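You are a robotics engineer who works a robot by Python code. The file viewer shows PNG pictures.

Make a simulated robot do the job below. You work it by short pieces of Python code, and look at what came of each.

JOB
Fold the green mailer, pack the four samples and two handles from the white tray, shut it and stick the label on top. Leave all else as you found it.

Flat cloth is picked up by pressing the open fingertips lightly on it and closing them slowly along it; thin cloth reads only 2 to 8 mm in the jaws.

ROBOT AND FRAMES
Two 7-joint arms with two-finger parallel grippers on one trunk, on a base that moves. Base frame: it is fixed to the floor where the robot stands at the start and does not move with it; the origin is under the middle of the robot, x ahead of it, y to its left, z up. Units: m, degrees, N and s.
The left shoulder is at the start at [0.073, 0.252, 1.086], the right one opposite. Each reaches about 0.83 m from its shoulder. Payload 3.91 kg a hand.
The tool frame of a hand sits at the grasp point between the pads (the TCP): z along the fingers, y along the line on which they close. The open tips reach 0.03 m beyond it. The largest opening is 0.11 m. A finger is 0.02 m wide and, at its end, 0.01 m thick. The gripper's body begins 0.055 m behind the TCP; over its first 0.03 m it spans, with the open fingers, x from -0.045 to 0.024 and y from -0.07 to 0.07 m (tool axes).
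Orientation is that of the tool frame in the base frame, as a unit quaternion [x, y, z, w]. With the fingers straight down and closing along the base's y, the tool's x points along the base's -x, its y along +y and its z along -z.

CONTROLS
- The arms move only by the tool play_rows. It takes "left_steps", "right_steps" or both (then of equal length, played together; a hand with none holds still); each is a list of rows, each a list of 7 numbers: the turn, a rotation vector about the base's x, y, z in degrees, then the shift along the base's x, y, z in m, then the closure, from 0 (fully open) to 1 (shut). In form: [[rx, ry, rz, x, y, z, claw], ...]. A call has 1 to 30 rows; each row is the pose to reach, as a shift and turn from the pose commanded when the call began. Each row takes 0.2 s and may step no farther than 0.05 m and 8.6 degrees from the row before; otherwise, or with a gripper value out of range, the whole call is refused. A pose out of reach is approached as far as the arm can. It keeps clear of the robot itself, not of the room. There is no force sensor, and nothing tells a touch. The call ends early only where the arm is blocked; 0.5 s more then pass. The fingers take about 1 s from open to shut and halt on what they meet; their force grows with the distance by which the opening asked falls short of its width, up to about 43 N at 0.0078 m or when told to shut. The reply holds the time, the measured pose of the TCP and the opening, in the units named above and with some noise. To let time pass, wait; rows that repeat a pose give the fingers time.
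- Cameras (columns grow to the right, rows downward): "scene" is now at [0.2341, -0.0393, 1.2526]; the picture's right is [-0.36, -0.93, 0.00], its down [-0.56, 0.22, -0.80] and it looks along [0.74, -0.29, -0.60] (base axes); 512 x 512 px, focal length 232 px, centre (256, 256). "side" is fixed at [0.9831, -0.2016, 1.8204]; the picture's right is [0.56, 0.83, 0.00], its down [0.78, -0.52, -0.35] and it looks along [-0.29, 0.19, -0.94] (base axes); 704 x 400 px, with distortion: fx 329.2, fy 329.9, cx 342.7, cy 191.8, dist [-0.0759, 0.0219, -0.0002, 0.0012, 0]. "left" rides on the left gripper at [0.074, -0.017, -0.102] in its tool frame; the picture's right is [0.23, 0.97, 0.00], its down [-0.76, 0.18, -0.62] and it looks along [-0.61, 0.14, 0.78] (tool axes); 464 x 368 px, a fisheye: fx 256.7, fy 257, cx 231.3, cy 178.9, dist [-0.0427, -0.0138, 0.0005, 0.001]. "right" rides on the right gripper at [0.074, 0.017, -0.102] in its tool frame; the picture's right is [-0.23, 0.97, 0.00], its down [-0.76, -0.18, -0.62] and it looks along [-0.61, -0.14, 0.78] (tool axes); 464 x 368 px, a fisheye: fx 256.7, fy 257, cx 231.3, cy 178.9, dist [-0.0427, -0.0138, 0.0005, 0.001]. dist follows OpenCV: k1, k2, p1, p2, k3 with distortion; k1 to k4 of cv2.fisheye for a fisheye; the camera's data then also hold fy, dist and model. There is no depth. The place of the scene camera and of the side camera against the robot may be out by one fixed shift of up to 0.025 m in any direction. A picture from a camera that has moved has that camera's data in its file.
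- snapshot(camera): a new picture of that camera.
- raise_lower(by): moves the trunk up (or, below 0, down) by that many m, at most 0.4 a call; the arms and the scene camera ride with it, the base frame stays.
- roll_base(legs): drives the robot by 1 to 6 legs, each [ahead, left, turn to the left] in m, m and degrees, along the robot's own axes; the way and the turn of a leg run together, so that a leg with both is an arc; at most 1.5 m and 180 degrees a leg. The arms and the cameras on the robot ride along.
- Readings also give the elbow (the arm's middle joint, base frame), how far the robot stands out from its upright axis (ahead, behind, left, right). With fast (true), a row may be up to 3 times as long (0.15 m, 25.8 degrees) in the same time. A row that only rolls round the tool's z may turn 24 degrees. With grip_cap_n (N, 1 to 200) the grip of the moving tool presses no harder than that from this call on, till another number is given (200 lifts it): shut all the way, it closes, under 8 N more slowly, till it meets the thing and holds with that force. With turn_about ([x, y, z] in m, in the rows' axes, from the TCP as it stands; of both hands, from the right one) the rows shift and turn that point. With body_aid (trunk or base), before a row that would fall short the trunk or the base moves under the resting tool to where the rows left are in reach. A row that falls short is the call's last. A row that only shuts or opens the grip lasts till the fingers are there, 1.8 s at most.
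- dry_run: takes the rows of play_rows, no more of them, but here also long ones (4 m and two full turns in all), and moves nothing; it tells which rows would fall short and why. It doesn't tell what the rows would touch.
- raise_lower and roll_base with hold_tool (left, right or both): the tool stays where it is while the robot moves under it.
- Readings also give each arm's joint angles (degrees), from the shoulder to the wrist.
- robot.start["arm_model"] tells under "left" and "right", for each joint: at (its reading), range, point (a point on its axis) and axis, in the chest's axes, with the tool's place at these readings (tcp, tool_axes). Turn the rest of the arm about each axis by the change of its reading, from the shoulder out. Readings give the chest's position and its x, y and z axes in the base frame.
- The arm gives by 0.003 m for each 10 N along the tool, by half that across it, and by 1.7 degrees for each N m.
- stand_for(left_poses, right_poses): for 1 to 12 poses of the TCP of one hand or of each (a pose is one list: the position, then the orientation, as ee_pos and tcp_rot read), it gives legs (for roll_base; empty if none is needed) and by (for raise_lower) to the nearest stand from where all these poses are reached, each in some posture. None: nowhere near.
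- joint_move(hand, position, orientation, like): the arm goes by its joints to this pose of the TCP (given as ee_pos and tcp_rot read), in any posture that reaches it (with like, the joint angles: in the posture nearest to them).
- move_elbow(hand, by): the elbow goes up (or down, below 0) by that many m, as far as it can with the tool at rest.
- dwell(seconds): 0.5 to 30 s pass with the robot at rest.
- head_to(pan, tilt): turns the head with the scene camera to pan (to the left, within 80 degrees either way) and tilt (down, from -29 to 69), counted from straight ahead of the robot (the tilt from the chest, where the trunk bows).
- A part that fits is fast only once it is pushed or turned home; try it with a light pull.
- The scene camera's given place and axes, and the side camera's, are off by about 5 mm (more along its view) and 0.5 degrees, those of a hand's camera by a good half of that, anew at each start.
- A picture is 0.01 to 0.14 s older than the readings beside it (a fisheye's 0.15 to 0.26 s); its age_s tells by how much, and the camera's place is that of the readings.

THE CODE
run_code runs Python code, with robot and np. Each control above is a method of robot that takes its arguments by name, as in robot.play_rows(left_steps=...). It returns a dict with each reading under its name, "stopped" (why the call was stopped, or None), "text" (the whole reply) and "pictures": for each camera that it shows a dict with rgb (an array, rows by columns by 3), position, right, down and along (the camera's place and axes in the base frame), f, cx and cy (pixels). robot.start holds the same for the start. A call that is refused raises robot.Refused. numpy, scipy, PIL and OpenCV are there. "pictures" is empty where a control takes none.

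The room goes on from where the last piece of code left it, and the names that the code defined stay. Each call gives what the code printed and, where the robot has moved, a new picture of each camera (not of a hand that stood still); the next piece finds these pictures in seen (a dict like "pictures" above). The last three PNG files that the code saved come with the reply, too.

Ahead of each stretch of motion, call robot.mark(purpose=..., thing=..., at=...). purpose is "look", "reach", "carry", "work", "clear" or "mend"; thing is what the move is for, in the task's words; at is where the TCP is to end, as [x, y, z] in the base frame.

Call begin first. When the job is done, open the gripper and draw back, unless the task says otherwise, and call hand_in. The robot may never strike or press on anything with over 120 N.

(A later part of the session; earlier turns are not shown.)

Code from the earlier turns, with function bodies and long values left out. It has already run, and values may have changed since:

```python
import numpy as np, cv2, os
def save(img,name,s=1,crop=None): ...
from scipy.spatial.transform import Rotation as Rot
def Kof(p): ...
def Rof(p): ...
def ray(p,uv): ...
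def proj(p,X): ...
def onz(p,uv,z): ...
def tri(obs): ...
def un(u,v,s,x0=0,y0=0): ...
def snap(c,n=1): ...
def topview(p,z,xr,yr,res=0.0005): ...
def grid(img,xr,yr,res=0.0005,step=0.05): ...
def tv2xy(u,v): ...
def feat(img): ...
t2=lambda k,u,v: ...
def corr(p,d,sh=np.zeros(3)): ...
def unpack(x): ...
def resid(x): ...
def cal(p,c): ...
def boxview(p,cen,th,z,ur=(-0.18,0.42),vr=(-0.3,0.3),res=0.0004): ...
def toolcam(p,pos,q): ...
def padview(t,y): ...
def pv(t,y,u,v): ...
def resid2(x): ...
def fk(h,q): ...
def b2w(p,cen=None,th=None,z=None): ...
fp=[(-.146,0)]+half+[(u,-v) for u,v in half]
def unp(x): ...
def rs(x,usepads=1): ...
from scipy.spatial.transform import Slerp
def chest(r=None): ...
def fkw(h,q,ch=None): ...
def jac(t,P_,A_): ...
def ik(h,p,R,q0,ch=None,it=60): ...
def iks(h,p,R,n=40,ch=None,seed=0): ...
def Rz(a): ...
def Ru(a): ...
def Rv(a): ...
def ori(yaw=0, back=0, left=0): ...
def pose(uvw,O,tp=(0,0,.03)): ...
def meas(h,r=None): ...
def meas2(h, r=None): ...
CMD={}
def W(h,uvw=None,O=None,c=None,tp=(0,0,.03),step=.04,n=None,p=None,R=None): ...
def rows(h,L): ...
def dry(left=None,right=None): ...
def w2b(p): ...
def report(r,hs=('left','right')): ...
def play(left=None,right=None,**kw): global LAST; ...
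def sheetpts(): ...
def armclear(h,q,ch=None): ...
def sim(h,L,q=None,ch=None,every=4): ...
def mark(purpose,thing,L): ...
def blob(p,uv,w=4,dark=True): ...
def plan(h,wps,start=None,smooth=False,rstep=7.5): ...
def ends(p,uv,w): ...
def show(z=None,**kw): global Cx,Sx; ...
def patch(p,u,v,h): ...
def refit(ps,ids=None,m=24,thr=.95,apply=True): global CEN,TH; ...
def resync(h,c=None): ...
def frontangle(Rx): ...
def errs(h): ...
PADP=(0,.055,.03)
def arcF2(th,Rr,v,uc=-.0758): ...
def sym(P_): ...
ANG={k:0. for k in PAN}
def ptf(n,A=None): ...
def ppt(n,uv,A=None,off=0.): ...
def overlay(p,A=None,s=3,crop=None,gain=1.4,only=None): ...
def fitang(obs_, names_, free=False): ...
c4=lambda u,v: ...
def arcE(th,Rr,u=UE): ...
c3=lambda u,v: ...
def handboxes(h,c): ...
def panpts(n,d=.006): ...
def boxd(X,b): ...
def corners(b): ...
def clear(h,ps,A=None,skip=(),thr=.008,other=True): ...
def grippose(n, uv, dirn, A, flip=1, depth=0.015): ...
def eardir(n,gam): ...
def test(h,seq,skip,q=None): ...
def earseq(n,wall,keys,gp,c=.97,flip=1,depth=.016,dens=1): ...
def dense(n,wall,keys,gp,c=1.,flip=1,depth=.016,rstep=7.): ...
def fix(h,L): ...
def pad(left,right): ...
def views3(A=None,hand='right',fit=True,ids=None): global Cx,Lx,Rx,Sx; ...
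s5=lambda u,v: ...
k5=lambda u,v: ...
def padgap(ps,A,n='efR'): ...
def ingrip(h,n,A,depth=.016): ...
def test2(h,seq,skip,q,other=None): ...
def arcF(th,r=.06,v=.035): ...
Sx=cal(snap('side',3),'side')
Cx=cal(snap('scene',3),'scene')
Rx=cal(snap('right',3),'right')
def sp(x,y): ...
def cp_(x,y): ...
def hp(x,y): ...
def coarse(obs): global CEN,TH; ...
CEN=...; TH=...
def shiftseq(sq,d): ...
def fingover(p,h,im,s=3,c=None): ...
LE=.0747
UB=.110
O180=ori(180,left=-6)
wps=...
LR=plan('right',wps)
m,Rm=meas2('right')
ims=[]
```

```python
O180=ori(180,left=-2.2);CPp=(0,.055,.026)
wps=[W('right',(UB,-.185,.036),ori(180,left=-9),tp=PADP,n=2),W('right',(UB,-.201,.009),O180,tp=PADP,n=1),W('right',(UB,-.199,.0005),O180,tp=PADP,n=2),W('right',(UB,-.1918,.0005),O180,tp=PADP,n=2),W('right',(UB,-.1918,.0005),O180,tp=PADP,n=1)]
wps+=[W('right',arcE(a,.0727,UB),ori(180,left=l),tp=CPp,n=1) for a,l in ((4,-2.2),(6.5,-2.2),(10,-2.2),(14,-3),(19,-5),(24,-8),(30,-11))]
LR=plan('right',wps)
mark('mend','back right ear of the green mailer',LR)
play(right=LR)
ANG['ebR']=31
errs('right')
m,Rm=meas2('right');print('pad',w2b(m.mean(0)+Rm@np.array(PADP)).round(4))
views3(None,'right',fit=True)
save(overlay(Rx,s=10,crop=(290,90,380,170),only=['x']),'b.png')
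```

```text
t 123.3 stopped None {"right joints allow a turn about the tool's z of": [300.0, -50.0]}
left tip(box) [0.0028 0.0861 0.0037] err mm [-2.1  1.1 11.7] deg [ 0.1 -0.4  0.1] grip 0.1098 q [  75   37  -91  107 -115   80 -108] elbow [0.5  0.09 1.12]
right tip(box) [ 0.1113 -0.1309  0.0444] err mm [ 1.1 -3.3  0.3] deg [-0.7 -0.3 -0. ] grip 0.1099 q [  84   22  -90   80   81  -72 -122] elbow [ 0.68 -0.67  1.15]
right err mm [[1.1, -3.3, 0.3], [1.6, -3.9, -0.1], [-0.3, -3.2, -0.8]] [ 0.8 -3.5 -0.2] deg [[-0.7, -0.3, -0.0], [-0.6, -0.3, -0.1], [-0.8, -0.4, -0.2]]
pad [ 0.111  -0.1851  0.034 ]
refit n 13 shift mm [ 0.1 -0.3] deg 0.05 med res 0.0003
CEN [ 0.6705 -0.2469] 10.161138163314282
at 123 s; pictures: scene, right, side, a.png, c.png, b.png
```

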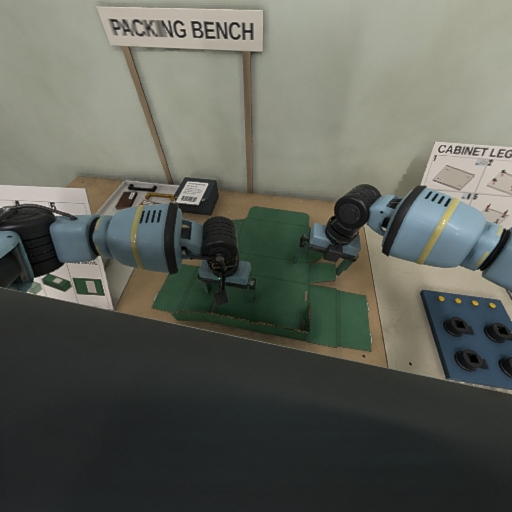

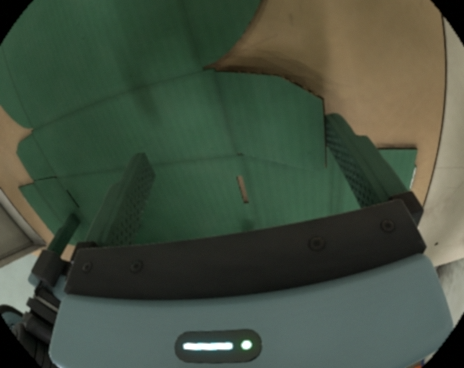

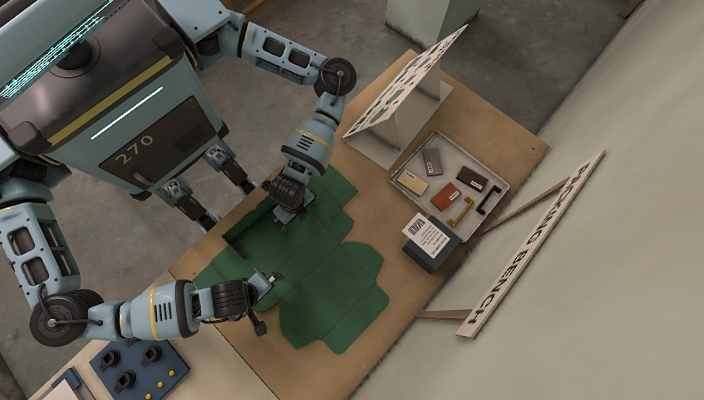

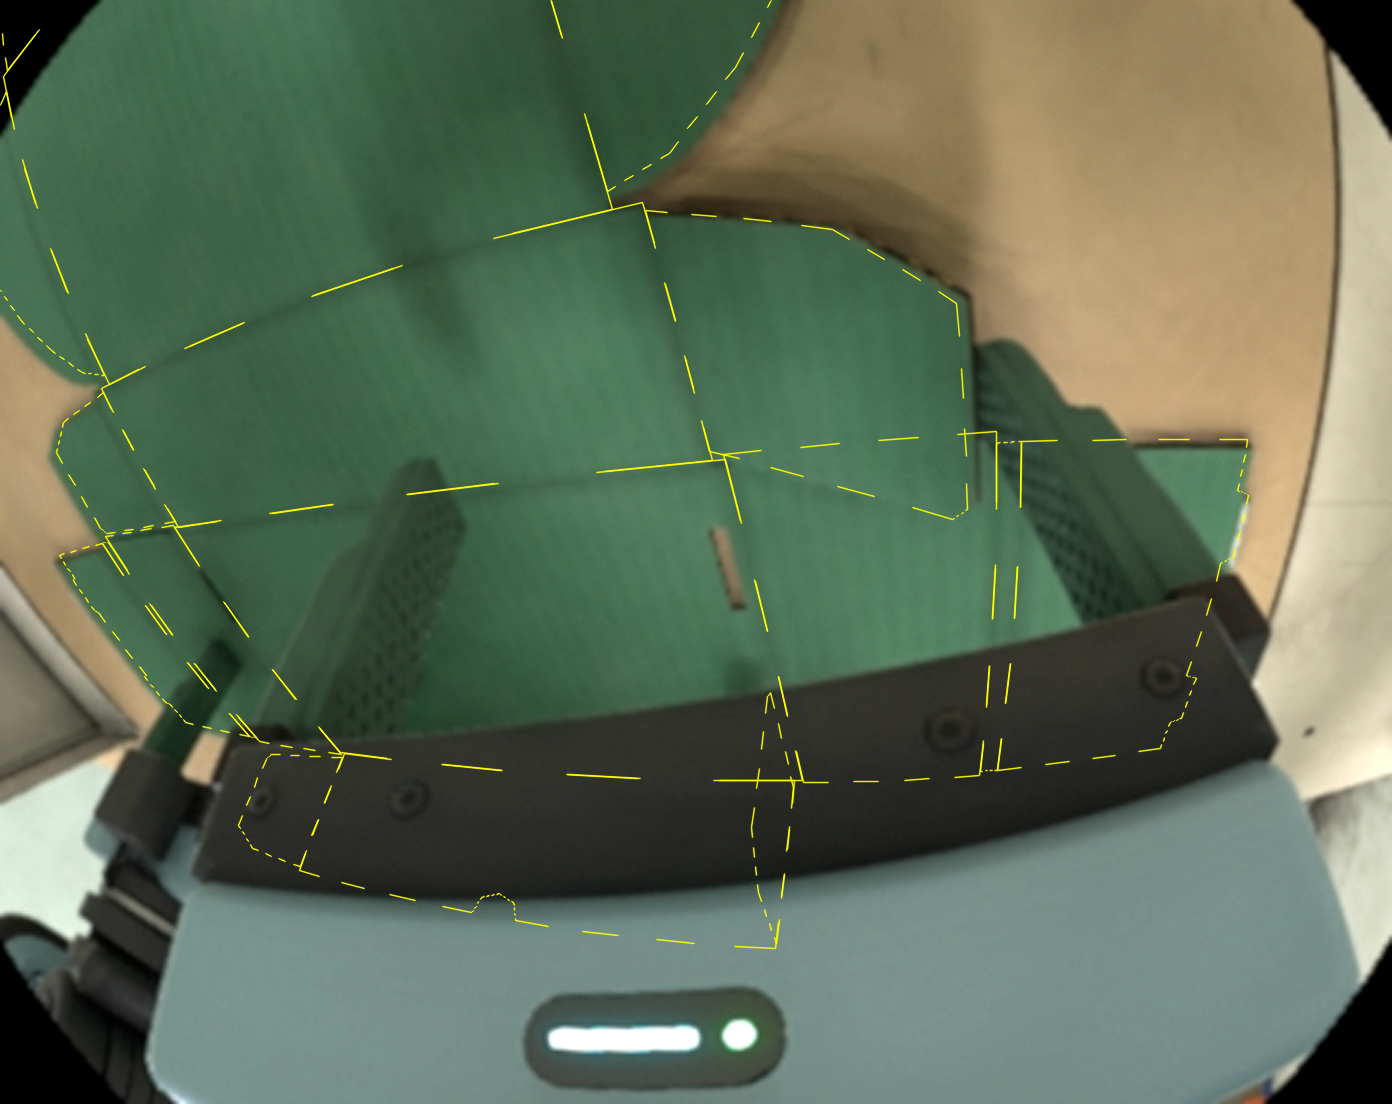

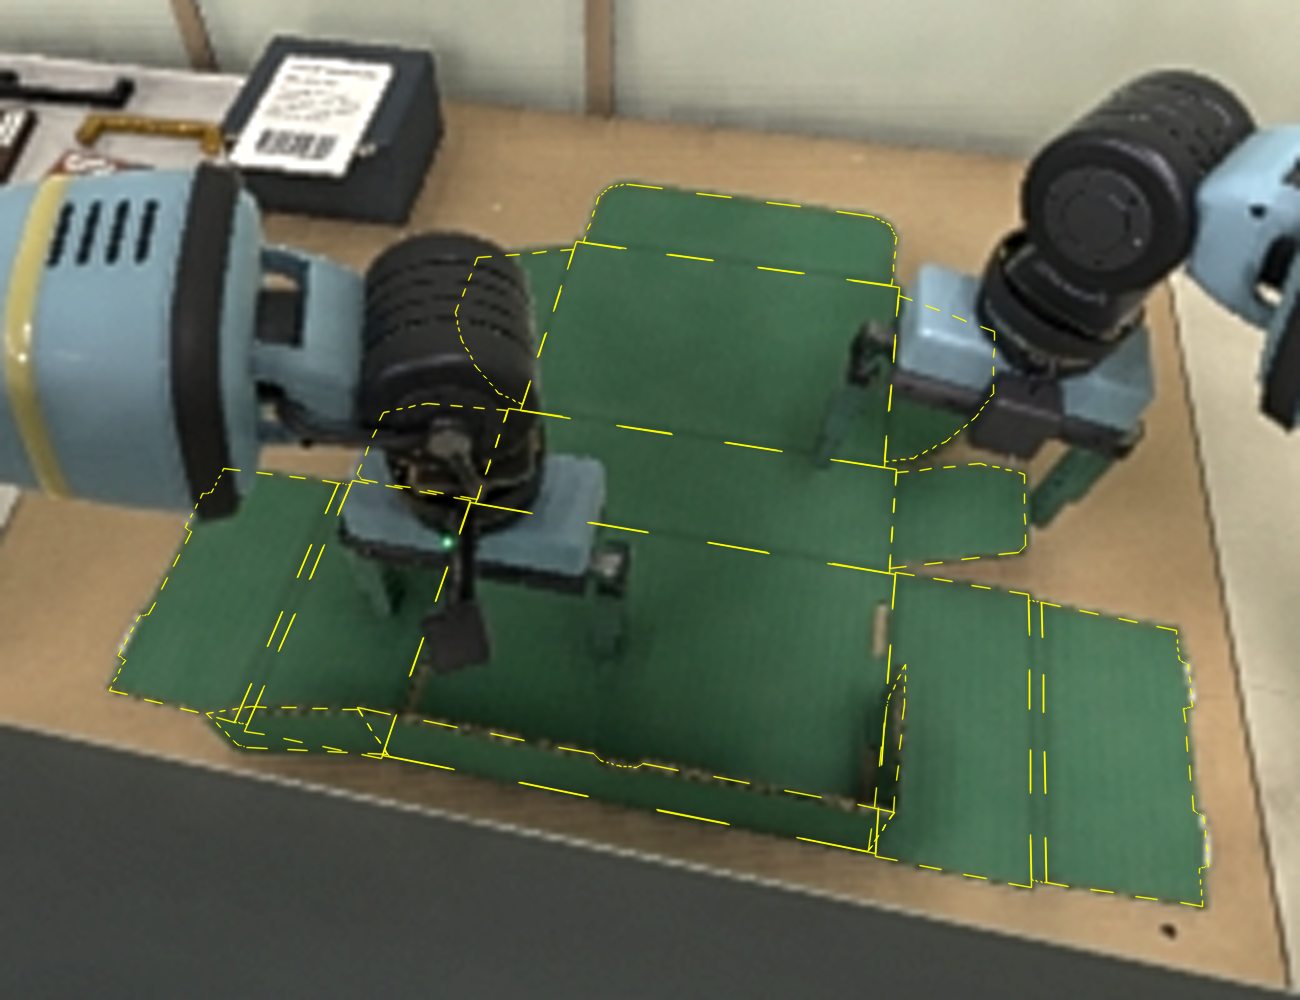

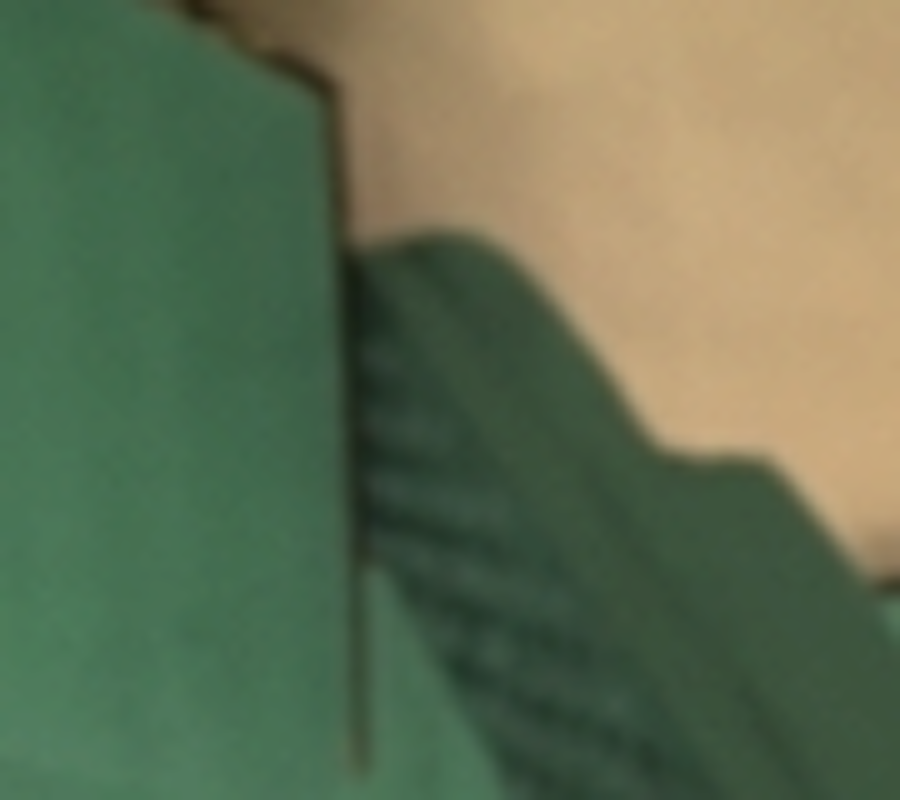

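```python
GB=(.122,-.168);GAM=17
keys=[(0,70,GAM),(25,68,GAM),(50,60,GAM),(70,42,GAM),(88,20,GAM),(100,4,GAM),(112,-8,GAM),(125,-16,GAM),(140,-22,GAM)]
sq=earseq('ebR','back',keys,GB,c=1.,flip=-1)
pP,RP,_=sq[0][2]
wps=[W('right',arcE(a,r,UB),ori(180,left=l),tp=(0,.055*(1-c),.03),c=c,n=1) for a,r,l,c in ((29,.0718,-17,0),(32,.0705,-23,0),(37,.068,-28,0),(44,.062,-30,0.1))]
Rb_=Rz(-np.degrees(TH))@RP;sl=Slerp([0,1],Rot.from_matrix([ori(180,left=-30),Rb_]))
tipP=w2b(pP+RP@[0,.003,.03]);print(tipP)
for f,a,r,c in ((.33,52,.053,.3),(.66,59,.043,.5)):
    x=np.array(arcE(a,r,UB+f*(tipP[0]-UB)));wps.append(W('right',x,sl(f).as_matrix(),tp=(0,.055*(1-c),.03),c=c,n=1))
wps.append(W('right',tipP,Rb_,tp=(0,.055*.3,.03),c=.7,n=1))
wps.append(W('right',p=pP,R=RP,c=1.,n=2))
LR=plan('right',wps);q=sim('right',LR,every=2)
test2('right',sq,('ebR','back'),q,other=CMD['left'])
```

```text
[ 0.1173 -0.1333  0.0321]
  right 1 [  80.   28.  -85.   83.   87.  -65. -129.] err 0.0000 elbow [ 0.66 -0.7   1.14] sheet 0.50
  right 3 [  78.   30.  -82.   84.   91.  -62. -133.] err 0.0000 elbow [ 0.66 -0.71  1.14] sheet 0.50
  right 5 [  80.   20.  -83.   66.   98.  -74. -141.] err 0.0001 elbow [ 0.67 -0.65  1.14] sheet 0.49
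  right 7 [  81.   14.  -85.   54.  100.  -81. -147.] err 0.0000 elbow [ 0.67 -0.62  1.14] sheet 0.50
  right 8 [  80.   15.  -85.   54.  100.  -81. -148.] err 0.0000 elbow [ 0.67 -0.63  1.14] sheet 0.51
right max err 0.0001 min sheet clearance 0.491
(0, 70, 17) tcp [ 0.126 -0.14   0.06 ] [  80   15  -85   54  100  -81 -148] e0.000 elb [ 0.67 -0.63  1.14] {}
(25, 68, 17) tcp [ 0.097 -0.142  0.074] [  81   31  -89   91   78  -60 -129] e0.000 elb [ 0.66 -0.72  1.15] {}
(50, 60, 17) tcp [ 0.068 -0.15   0.073] [  73   42  -90  111   41  -44 -116] e0.000 elb [ 0.62 -0.78  1.12] {}
(70, 42, 17) tcp [ 0.055 -0.165  0.061] [  63   50  -90  109   23  -15 -125] e0.000 elb [ 0.58 -0.82  1.1 ] {}
(88, 20, 17) tcp [ 0.058 -0.178  0.05 ] [  71   48 -102   94   16   20 -136] e0.000 elb [ 0.6  -0.81  1.12] {}
(100, 4, 17) tcp [ 0.065 -0.181  0.048] [  75   43 -108   82    6   38 -139] e0.000 elb [ 0.62 -0.79  1.13] {}
(112, -8, 17) tcp [ 0.068 -0.181  0.049] [  78   40 -109   77   -2   45 -146] e0.000 elb [ 0.63 -0.77  1.14] {}
(125, -16, 17) tcp [ 0.065 -0.179  0.051] [  80   40 -110   79   -9   44 -154] e0.000 elb [ 0.64 -0.77  1.14] {}
(140, -22, 17) tcp [ 0.056 -0.177  0.05 ] [  82   42 -110   85  -16   36 -163] e0.000 elb [ 0.63 -0.78  1.15] {}
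at 123 s; pictures: none, as the robot has not moved
```

```python
LR=LR+[LR[-1]]
LL=[CMD['left']]*5+plan('left',[W('left',(.004,.085,-.001),ori(0),n=2)])
mark('reach','back right ear of the green mailer',LR)
play(left=LL,right=LR)
ANG['ebR']=70
errs('right')
views3(None,'right',fit=True)
```

```text
t 126.4 stopped None {"left joints allow a turn about the tool's z of": [70.0, -310.0], "right joints allow a turn about the tool's z of": [320.0, -20.0]}
left tip(box) [0.0038 0.0842 0.0023] err mm [-0.4 -0.8  3.3] deg [-0.  -0.3 -0.2] grip 0.1095 q [  75   37  -91  107 -115   80 -108] elbow [0.49 0.09 1.12]
right tip(box) [ 0.1172 -0.1299  0.0334] err mm [-0.2  0.5  0.2] deg [ 0.3 -0.  -0. ] grip 0.0021 q [  80   16  -83   56   99  -81 -147] elbow [ 0.67 -0.63  1.14]
right err mm [[-0.2, 0.5, 0.2], [-0.1, 0.4, 0.9], [0.5, 0.9, 1.1]] [0.1 0.6 0.7] deg [[0.3, -0.0, -0.0], [0.4, 0.0, -0.0], [0.2, -0.1, 0.1]]
refit n 13 shift mm [-0.5  2. ] deg 0.16 med res 0.0002
CEN [ 0.6696 -0.245 ] 10.317728811985933
at 126 s; pictures: scene, right, side, a.png, b.png, c.png
```

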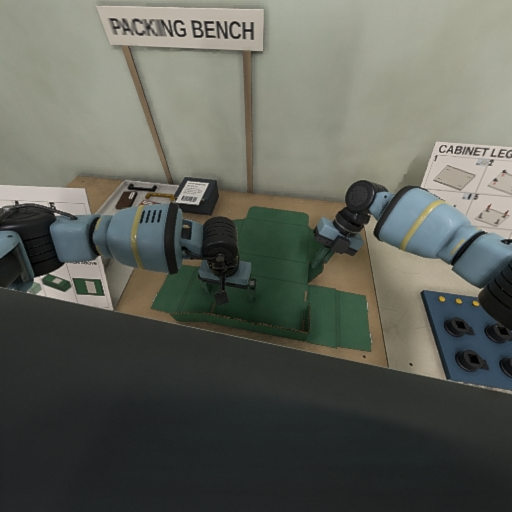

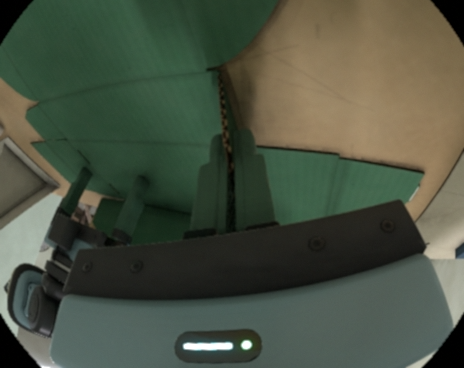

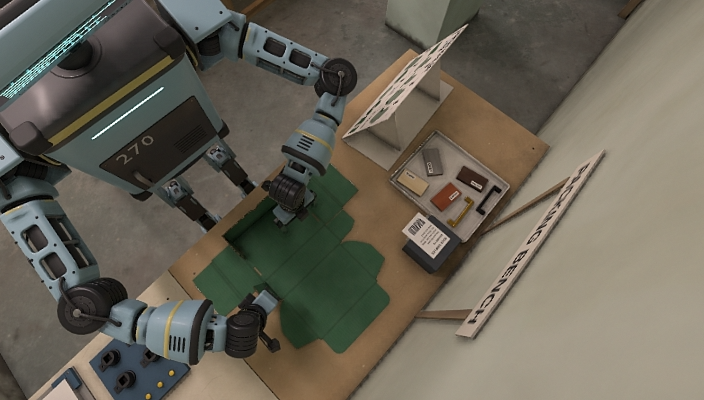

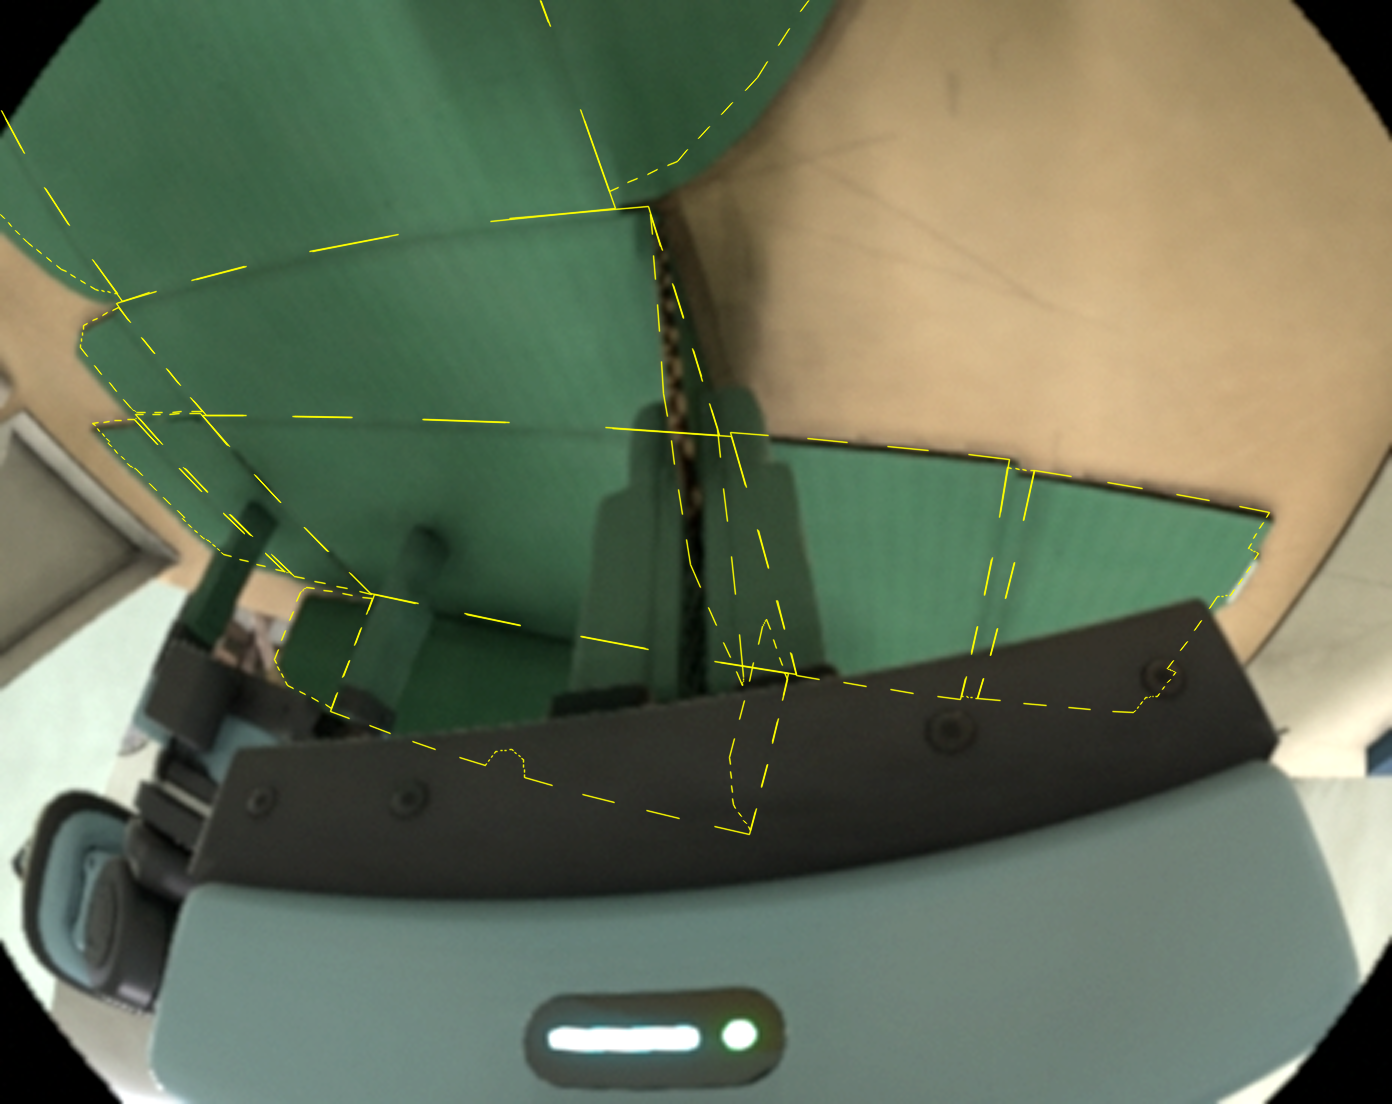

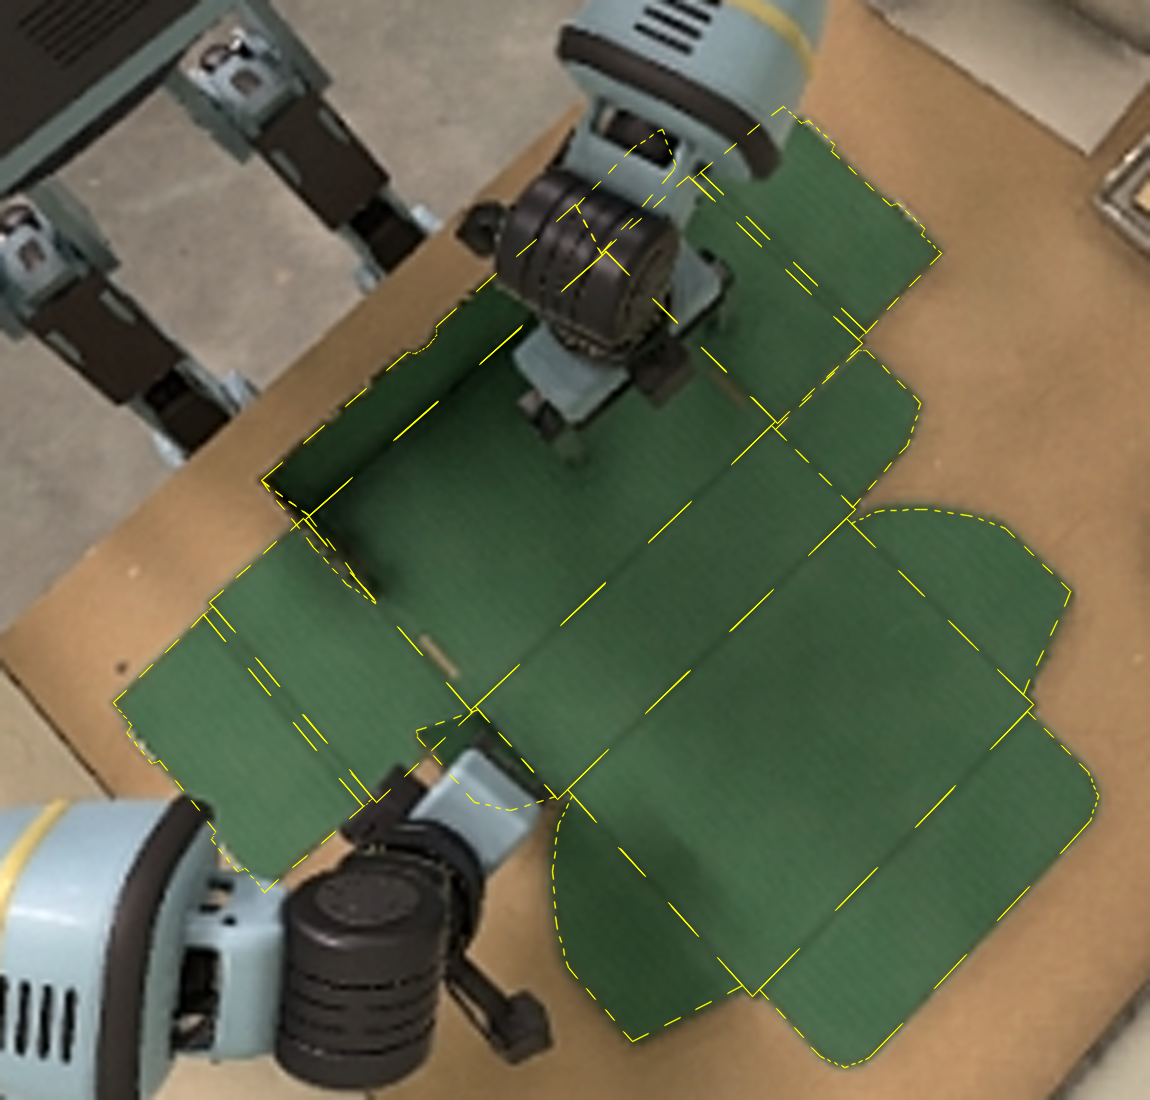

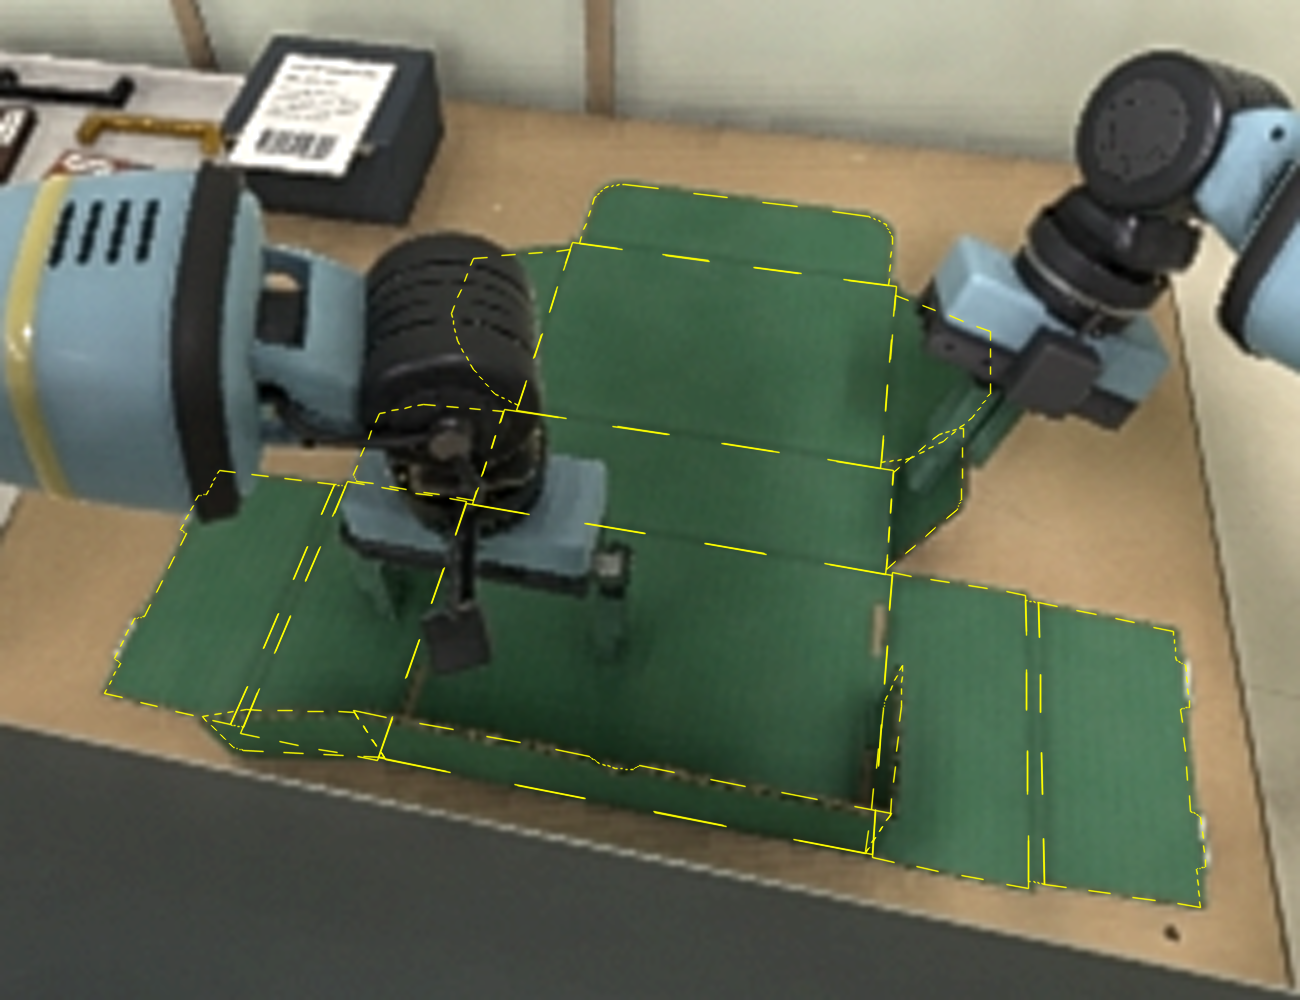

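```python
from contextlib import contextmanager
@contextmanager
def frame(cen,th):
    global CEN,TH
    a,b=CEN.copy(),TH;CEN,TH=np.array(cen,float),np.radians(th)
    try: yield
    finally: CEN,TH=a,b
FB=((.6705,-.2469),10.161)
with frame(*FB):
    sqB=dense('ebR','back',keys,GB,c=1.,flip=-1)
    print([s_[0] for s_ in sqB])
k1=[i for i,s_ in enumerate(sqB) if s_[0][0]<=76][-1]+1
L=[s_[2] for s_ in sqB[:k1]]
dry(right=L)
mark('work','back wall of the green mailer',L)
play(right=L)
ANG['back'],ANG['ebR']=sqB[k1-1][0][:2]
errs('left');errs('right')
FLAT=[i for i,(u,v) in enumerate(fp) if abs(u)<.085];print(len(FLAT),np.round(fp,3).tolist())
views3(None,'right',fit=False)
```

```text
[(7, 70, 17), (13, 69, 17), (20, 69, 17), (27, 68, 17), (33, 66, 17), (40, 64, 17), (47, 62, 17), (52, 59, 17), (58, 54, 17), (63, 50, 17), (67, 45, 17), (72, 40, 17), (76, 35, 17), (80, 30, 17), (85, 24, 17), (89, 19, 17), (92, 14, 17), (97, 8, 17), (101, 3, 17), (106, -2, 17), (110, -7, 17), (115, -10, 17), (122, -14, 17), (127, -17, 17), (134, -20, 17), (140, -22, 17)]
dry 13 rows: every row is in reach
t 129.5 stopped None {"right joints allow a turn about the tool's z of": [360.0, -160.0]}
left tip(box) [0.005  0.082  0.0023] err mm [ 0.1 -1.   3.3] deg [-0.  -0.3 -0.1] grip 0.1097 q [  75   37  -91  107 -115   80 -107] elbow [0.5  0.09 1.13]
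right tip(box) [ 0.0693 -0.149   0.0451] err mm [ 0.8 -0.3  0.7] deg [ 0.3 -0.   0.5] grip 0.0021 q [  64   50  -93  105   18   -2 -128] elbow [ 0.59 -0.82  1.11]
left err mm [[0.1, -1.0, 3.3], [-1.2, -0.6, 3.8], [0.3, -1.0, 3.1]] [-0.2 -0.9  3.4] deg [[-0.0, -0.3, -0.1], [-0.0, -0.5, -0.1], [-0.0, -0.5, -0.2]]
right err mm [[0.8, -0.3, 0.7], [0.7, 0.2, 0.3], [0.8, -0.6, -0.1]] [ 0.8 -0.2  0.3] deg [[0.3, -0.0, 0.5], [0.2, 0.1, 0.6], [0.3, -0.0, 0.4]]
12 [[-0.146, 0.0], [-0.133, 0.194], [-0.145, 0.17], [-0.073, 0.274], [0.073, 0.274], [-0.079, 0.197], [0.079, 0.197], [0.132, 0.194], [0.146, 0.17], [0.276, 0.176], [0.36, 0.102], [0.304, 0.112], [0.152, 0.125], [-0.041, 0.116], [0.041, 0.116], [-0.133, -0.194], [-0.145, -0.17], [-0.073, -0.274], [0.073, -0.274], [-0.079, -0.197], [0.079, -0.197], [0.132, -0.194], [0.146, -0.17], [0.276, -0.176], [0.36, -0.102], [0.304, -0.112], [0.152, -0.125], [-0.041, -0.116], [0.041, -0.116]]
at 129 s; pictures: scene, right, side, a.png, b.png, c.png
```

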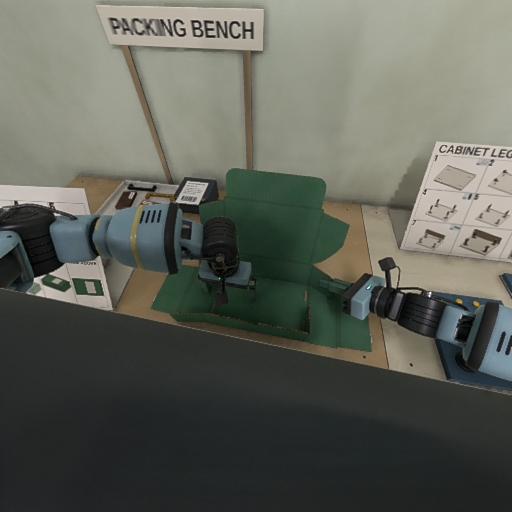

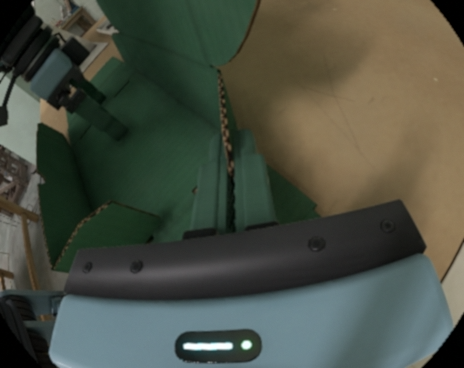

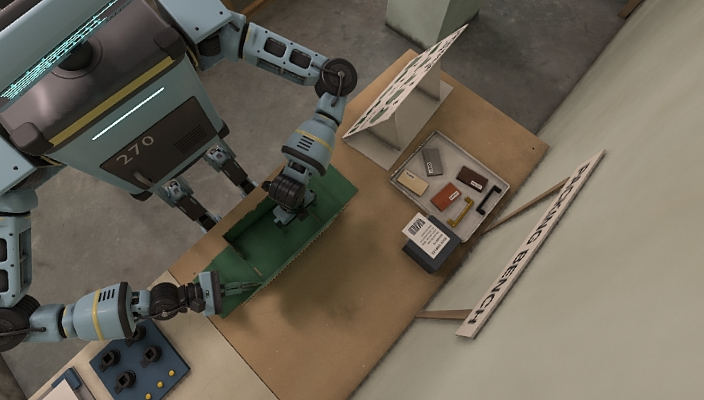

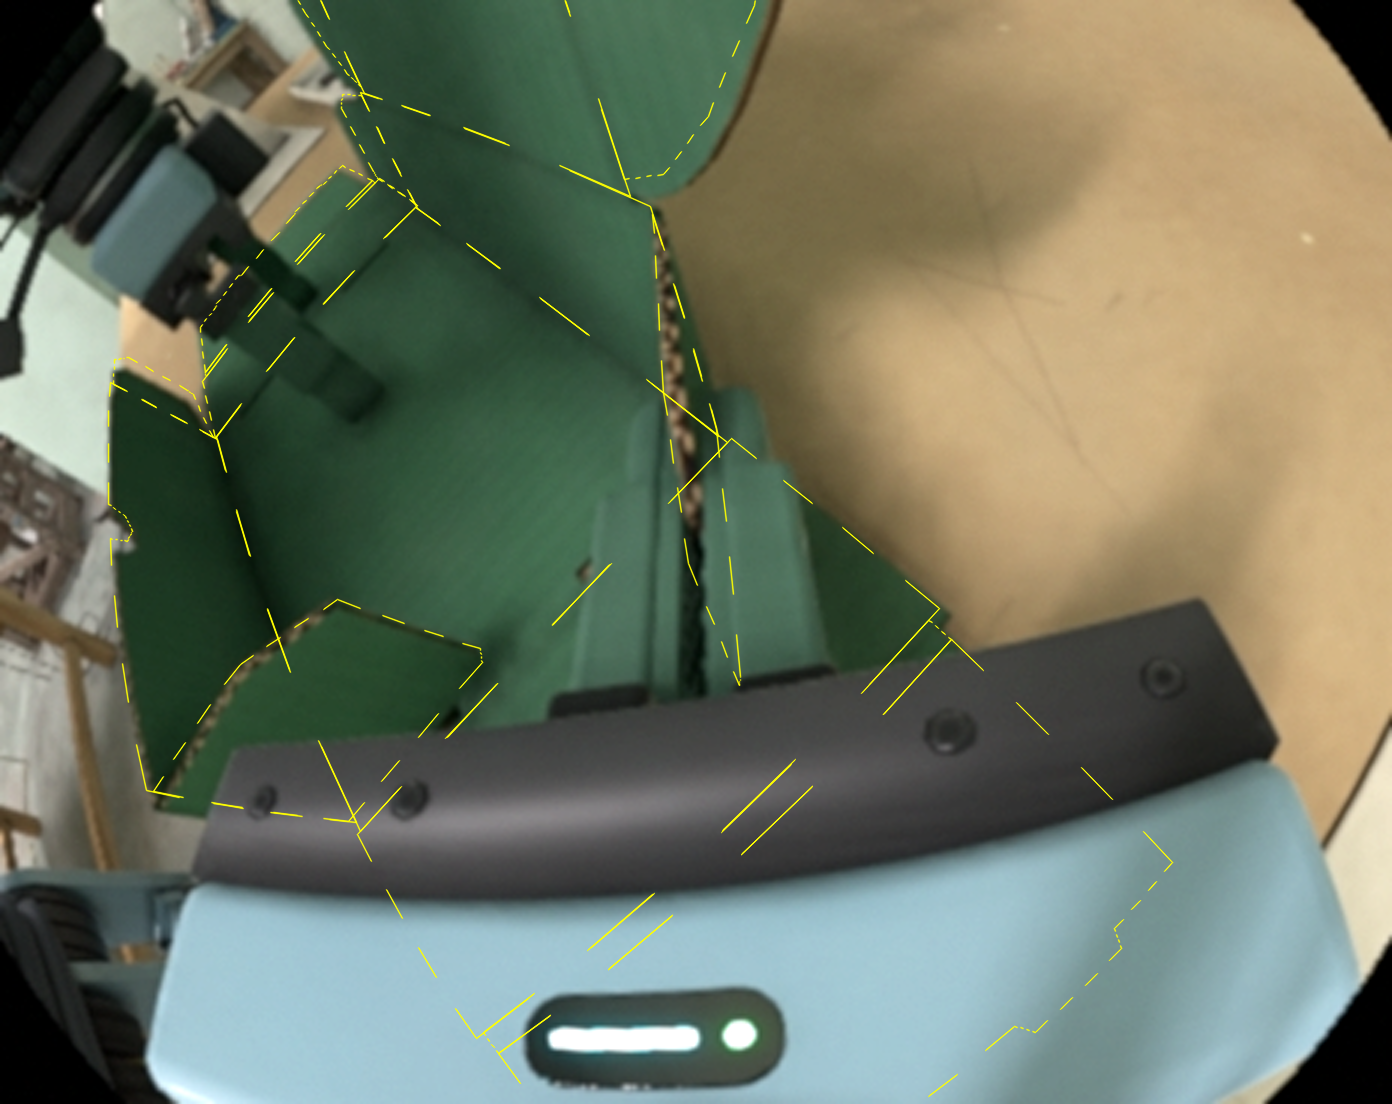

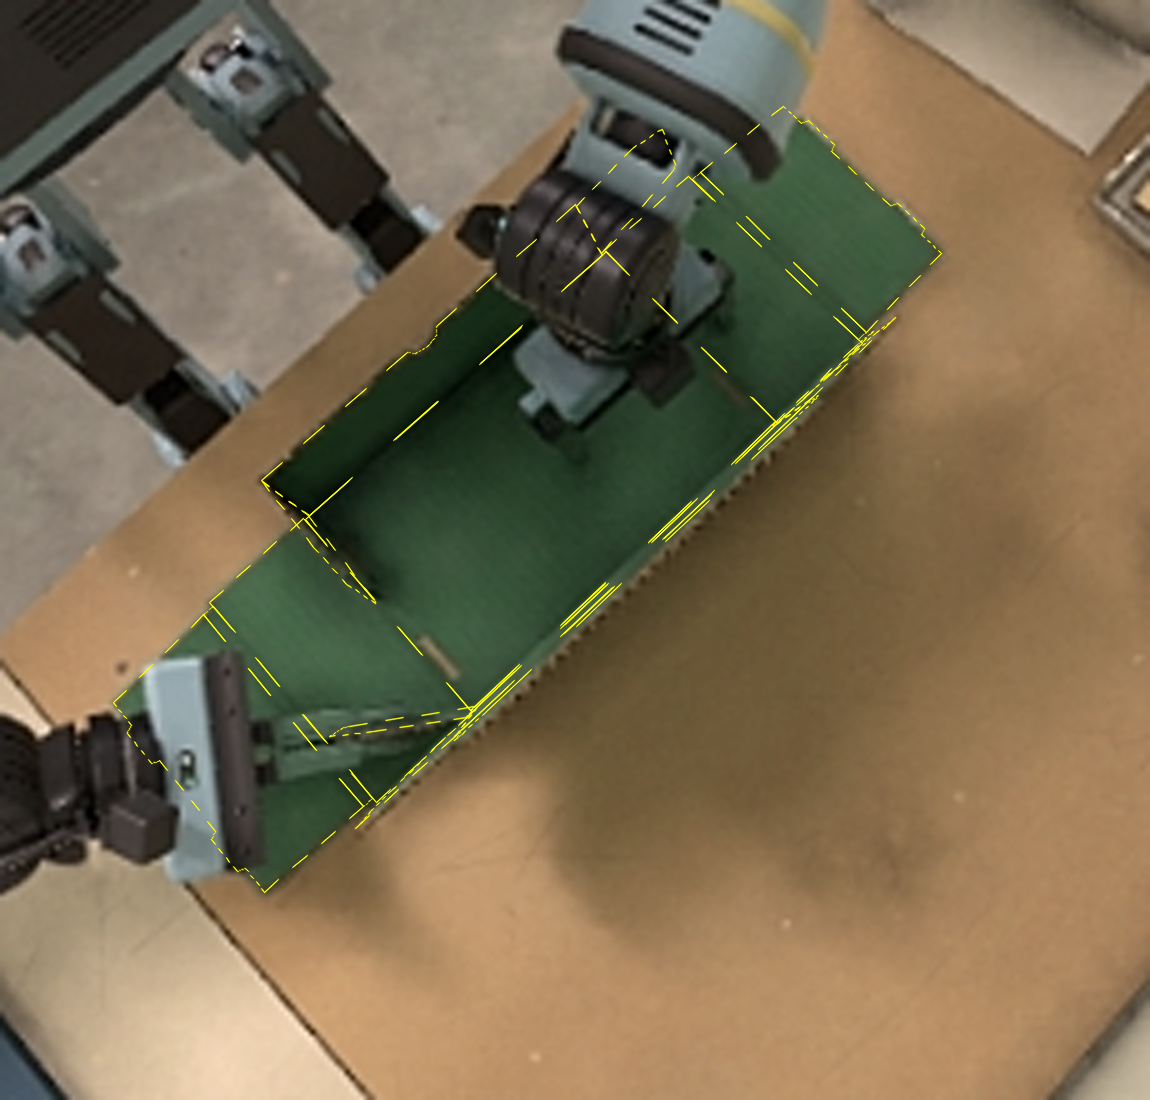

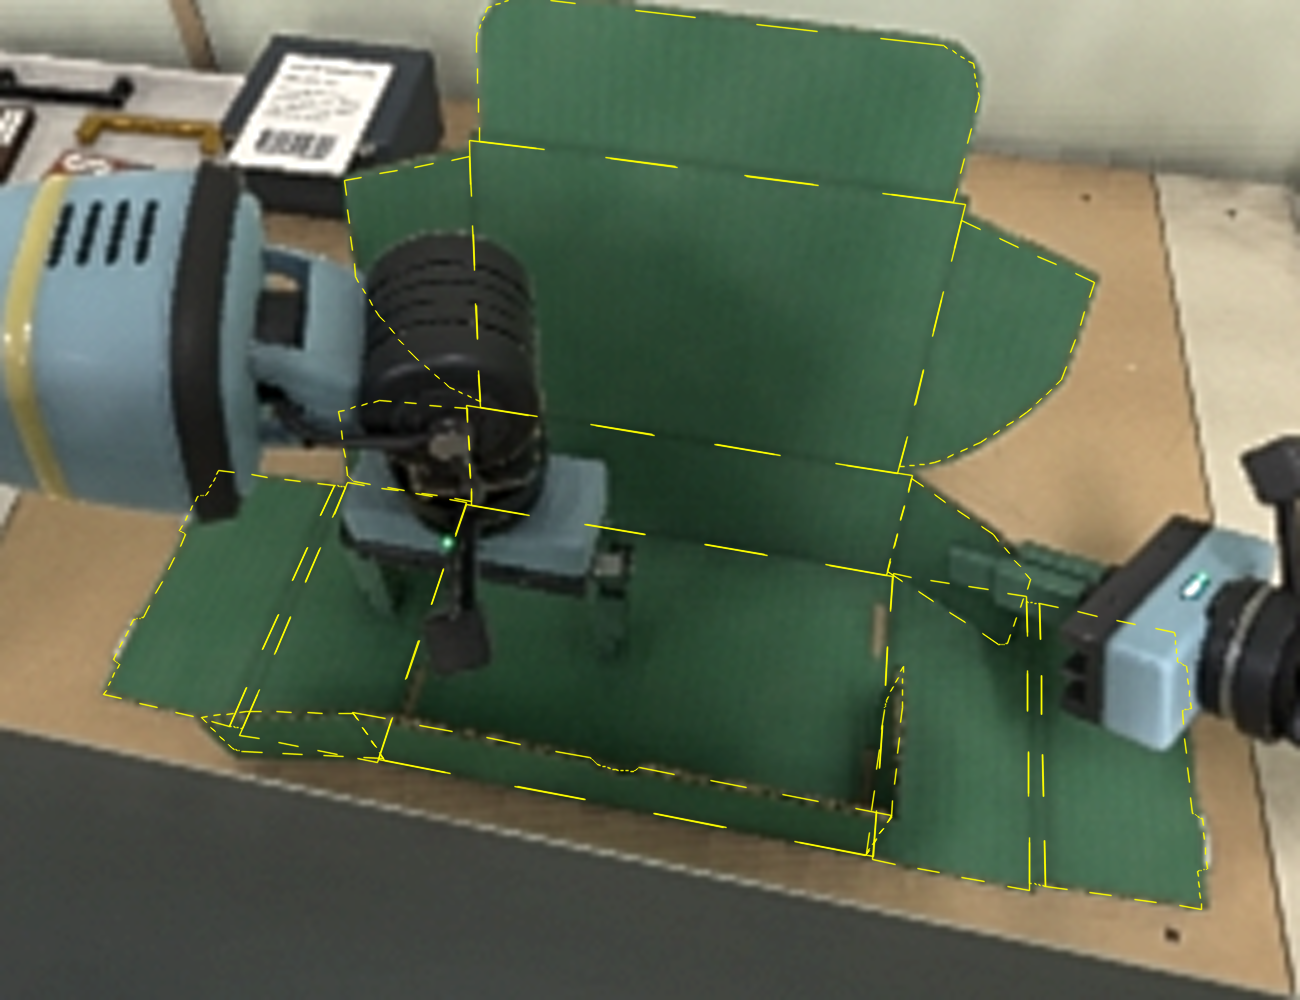

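```python
SIDE=[3,4,5,6,13,14,17,18,19,20,27,28]
refit([Sx],ids=SIDE,apply=False)
ANG['lid']=-2
GEL=(-.1305,.177)
als=list(range(22,155,7))+[154]
sqE=shiftseq(earseq('efL','front',[(88,a,90) for a in als],GEL,c=1.,flip=-1),(-.001,-.001,0))
p0,R0_,_=sqE[0][2];print(np.round(Rz(-np.degrees(TH))@R0_,2))
up=np.array([0,0,1.])
wps=[W('left',(.0,.09,.04),ori(8),c=.1,n=1),W('left',(-.01,.10,.08),ori(22),c=.2,n=2),W('left',p=p0+.05*up+Rz(np.degrees(TH))@[.012,-.015,0],R=Rz(-14)@R0_,c=.27),W('left',p=p0+.03*up,R=R0_,c=.27,n=2),W('left',p=p0,R=R0_,c=.27,n=2)]
LL=plan('left',wps);q=sim('left',LL,every=2)
for b in LL: print(w2b(b[0]).round(3),clear('left',b,ANG))
test2('left',sqE[::3]+sqE[-1:],('efL',),q,other=CMD['right'])
```

```text
refit n 3 shift mm [ 0.5 -0.5] deg 0.13 med res 0.0003
[[-0.37 -0.93  0.03]
 [-0.93  0.37 -0.  ]
 [-0.01 -0.03 -1.  ]]
  left 1 [  79.   41.  -86.  114. -110.   87.  -91.] err 0.0000 elbow [0.49 0.11 1.15] sheet 0.09
  left 3 [  79.   45.  -84.  120. -108.   89.  -77.] err 0.0000 elbow [0.47 0.13 1.15] sheet 0.10
  left 5 [  77.   50.  -82.  124. -109.   89.  -65.] err 0.0000 elbow [0.45 0.14 1.16] sheet 0.11
  left 7 [  76.   55.  -81.  129. -110.   89.  -53.] err 0.0000 elbow [0.42 0.16 1.16] sheet 0.12
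  left 9 [  72.   58.  -81.  130. -114.   87.  -40.] err 0.0000 elbow [0.4  0.17 1.15] sheet 0.13
  left 11 [  69.   57.  -83.  127. -118.   84.  -41.] err 0.0000 elbow [0.4  0.16 1.14] sheet 0.12
left max err 0.0000 min sheet clearance 0.089
[0.   0.09 0.07] {}
[-0.005  0.095  0.09 ] {}
[-0.01  0.1   0.11] {}
[-0.018  0.111  0.112] {}
[-0.025  0.123  0.113] {}
[-0.033  0.134  0.115] {}
[-0.04   0.145  0.117] {}
[-0.048  0.157  0.119] {}
[-0.054  0.164  0.109] {}
[-0.06   0.172  0.099] {'tip+1/efL': 7}
[-0.06   0.172  0.084] {'tip+1/efL': -2}
[-0.06   0.172  0.069] {'tip+1/efL': -1, 'fing+1/efL': 8}
(88, 22, 90) tcp [-0.06   0.172  0.069] [  69   57  -83  127 -118   84  -41] e0.000 elb [0.4  0.16 1.14] {}
(88, 43, 90) tcp [-0.042  0.16   0.069] [  72   54  -85  124 -116   83  -62] e0.000 elb [0.42 0.16 1.14] {}
(88, 64, 90) tcp [-0.029  0.143  0.07 ] [  75   50  -88  121 -115   83  -82] e0.000 elb [0.44 0.14 1.15] {}
(88, 85, 90) tcp [-0.024  0.123  0.07 ] [  77   47  -90  119 -114   83 -100] e0.000 elb [0.46 0.13 1.15] {}
(88, 106, 90) tcp [-0.026  0.102  0.07 ] [  79   43  -93  119 -114   82 -118] e0.000 elb [0.48 0.12 1.15] {}
(88, 127, 90) tcp [-0.035  0.083  0.07 ] [  81   40  -95  120 -114   82 -135] e0.000 elb [0.49 0.11 1.15] {}
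(88, 148, 90) tcp [-0.051  0.069  0.069] [  83   38  -98  121 -114   81 -151] e0.000 elb [0.5  0.1  1.16] {}
(88, 154, 90) tcp [-0.056  0.066  0.069] [  83   38  -99  122 -114   81 -156] e0.000 elb [0.5  0.1  1.16] {'fing-1/front': 4}
at 129 s; pictures: none, as the robot has not moved
```

```python
als=list(range(14,155,7))
sqE=shiftseq(earseq('efL','front',[(88,a,90) for a in als],GEL,c=1.,flip=-1),(-.001,-.001,0))
p0,R0_,_=sqE[0][2]
wps=[W('left',(.0,.09,.04),ori(7),c=.1,n=1),W('left',(-.01,.10,.08),ori(22),c=.15,n=2),W('left',p=p0+.05*up+Rz(np.degrees(TH))@[.012,-.015,0],R=Rz(-14)@R0_,c=.2),W('left',p=p0+.035*up,R=R0_,c=.2,n=2),W('left',p=p0,R=R0_,c=.2,n=2)]
LL=plan('left',wps)
cl=[clear('left',b,ANG) for b in LL];print(cl)
assert all(v>2 for c_ in cl for v in c_.values())
mark('reach','front left ear of the green mailer',LL)
play(left=LL)
play(left=[sqE[0][2]],grip_cap_n=12)
ANG.update(efL=14,front=88)
errs('left');errs('right')
views3(None,'left',fit=False)
```

```text
[{}, {}, {}, {}, {}, {}, {}, {}, {}, {}, {}, {}, {}]
t 132.5 stopped None {"left joints allow a turn about the tool's z of": [150.0, -230.0]}
left tip(box) [-0.068   0.1741  0.0383] err mm [-1.8 -0.2 -0.1] deg [-0.1 -0.2  0.1] grip 0.0877 q [  69   58  -84  129 -119   83  -32] elbow [0.4  0.17 1.14]
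right tip(box) [ 0.0685 -0.1523  0.0448] err mm [-0.1 -3.6  0.4] deg [0.6 0.3 0.2] grip 0.0021 q [  64   51  -93  105   18   -2 -128] elbow [ 0.59 -0.83  1.11]
t 138.0 stopped None {"left joints allow a turn about the tool's z of": [150.0, -230.0]}
left tip(box) [-0.0677  0.1741  0.0387] err mm [-1.7 -0.3  0.3] deg [ 0.2 -0.3  0.2] grip 0.0057 q [  69   58  -84  129 -119   84  -31] elbow [0.39 0.17 1.15]
right tip(box) [ 0.0684 -0.1523  0.0448] err mm [-0.2 -3.5  0.3] deg [0.6 0.1 0.2] grip 0.0021 q [  64   51  -93  105   18   -2 -128] elbow [ 0.58 -0.82  1.11]
left err mm [[-1.7, -0.3, 0.3], [-0.6, -0.3, -0.3], [-2.4, -0.1, -2.2]] [-1.5 -0.2 -0.7] deg [[0.2, -0.3, 0.2], [0.2, -0.2, 0.1], [0.2, -0.2, 0.2]]
right err mm [[-0.2, -3.5, 0.3], [1.9, -2.8, 0.2], [-0.5, -2.0, -1.0]] [ 0.4 -2.8 -0.2] deg [[0.6, 0.1, 0.2], [0.6, 0.1, 0.3], [0.6, 0.2, 0.1]]
at 138 s; pictures: scene, left, side, a.png, b.png, c.png
```

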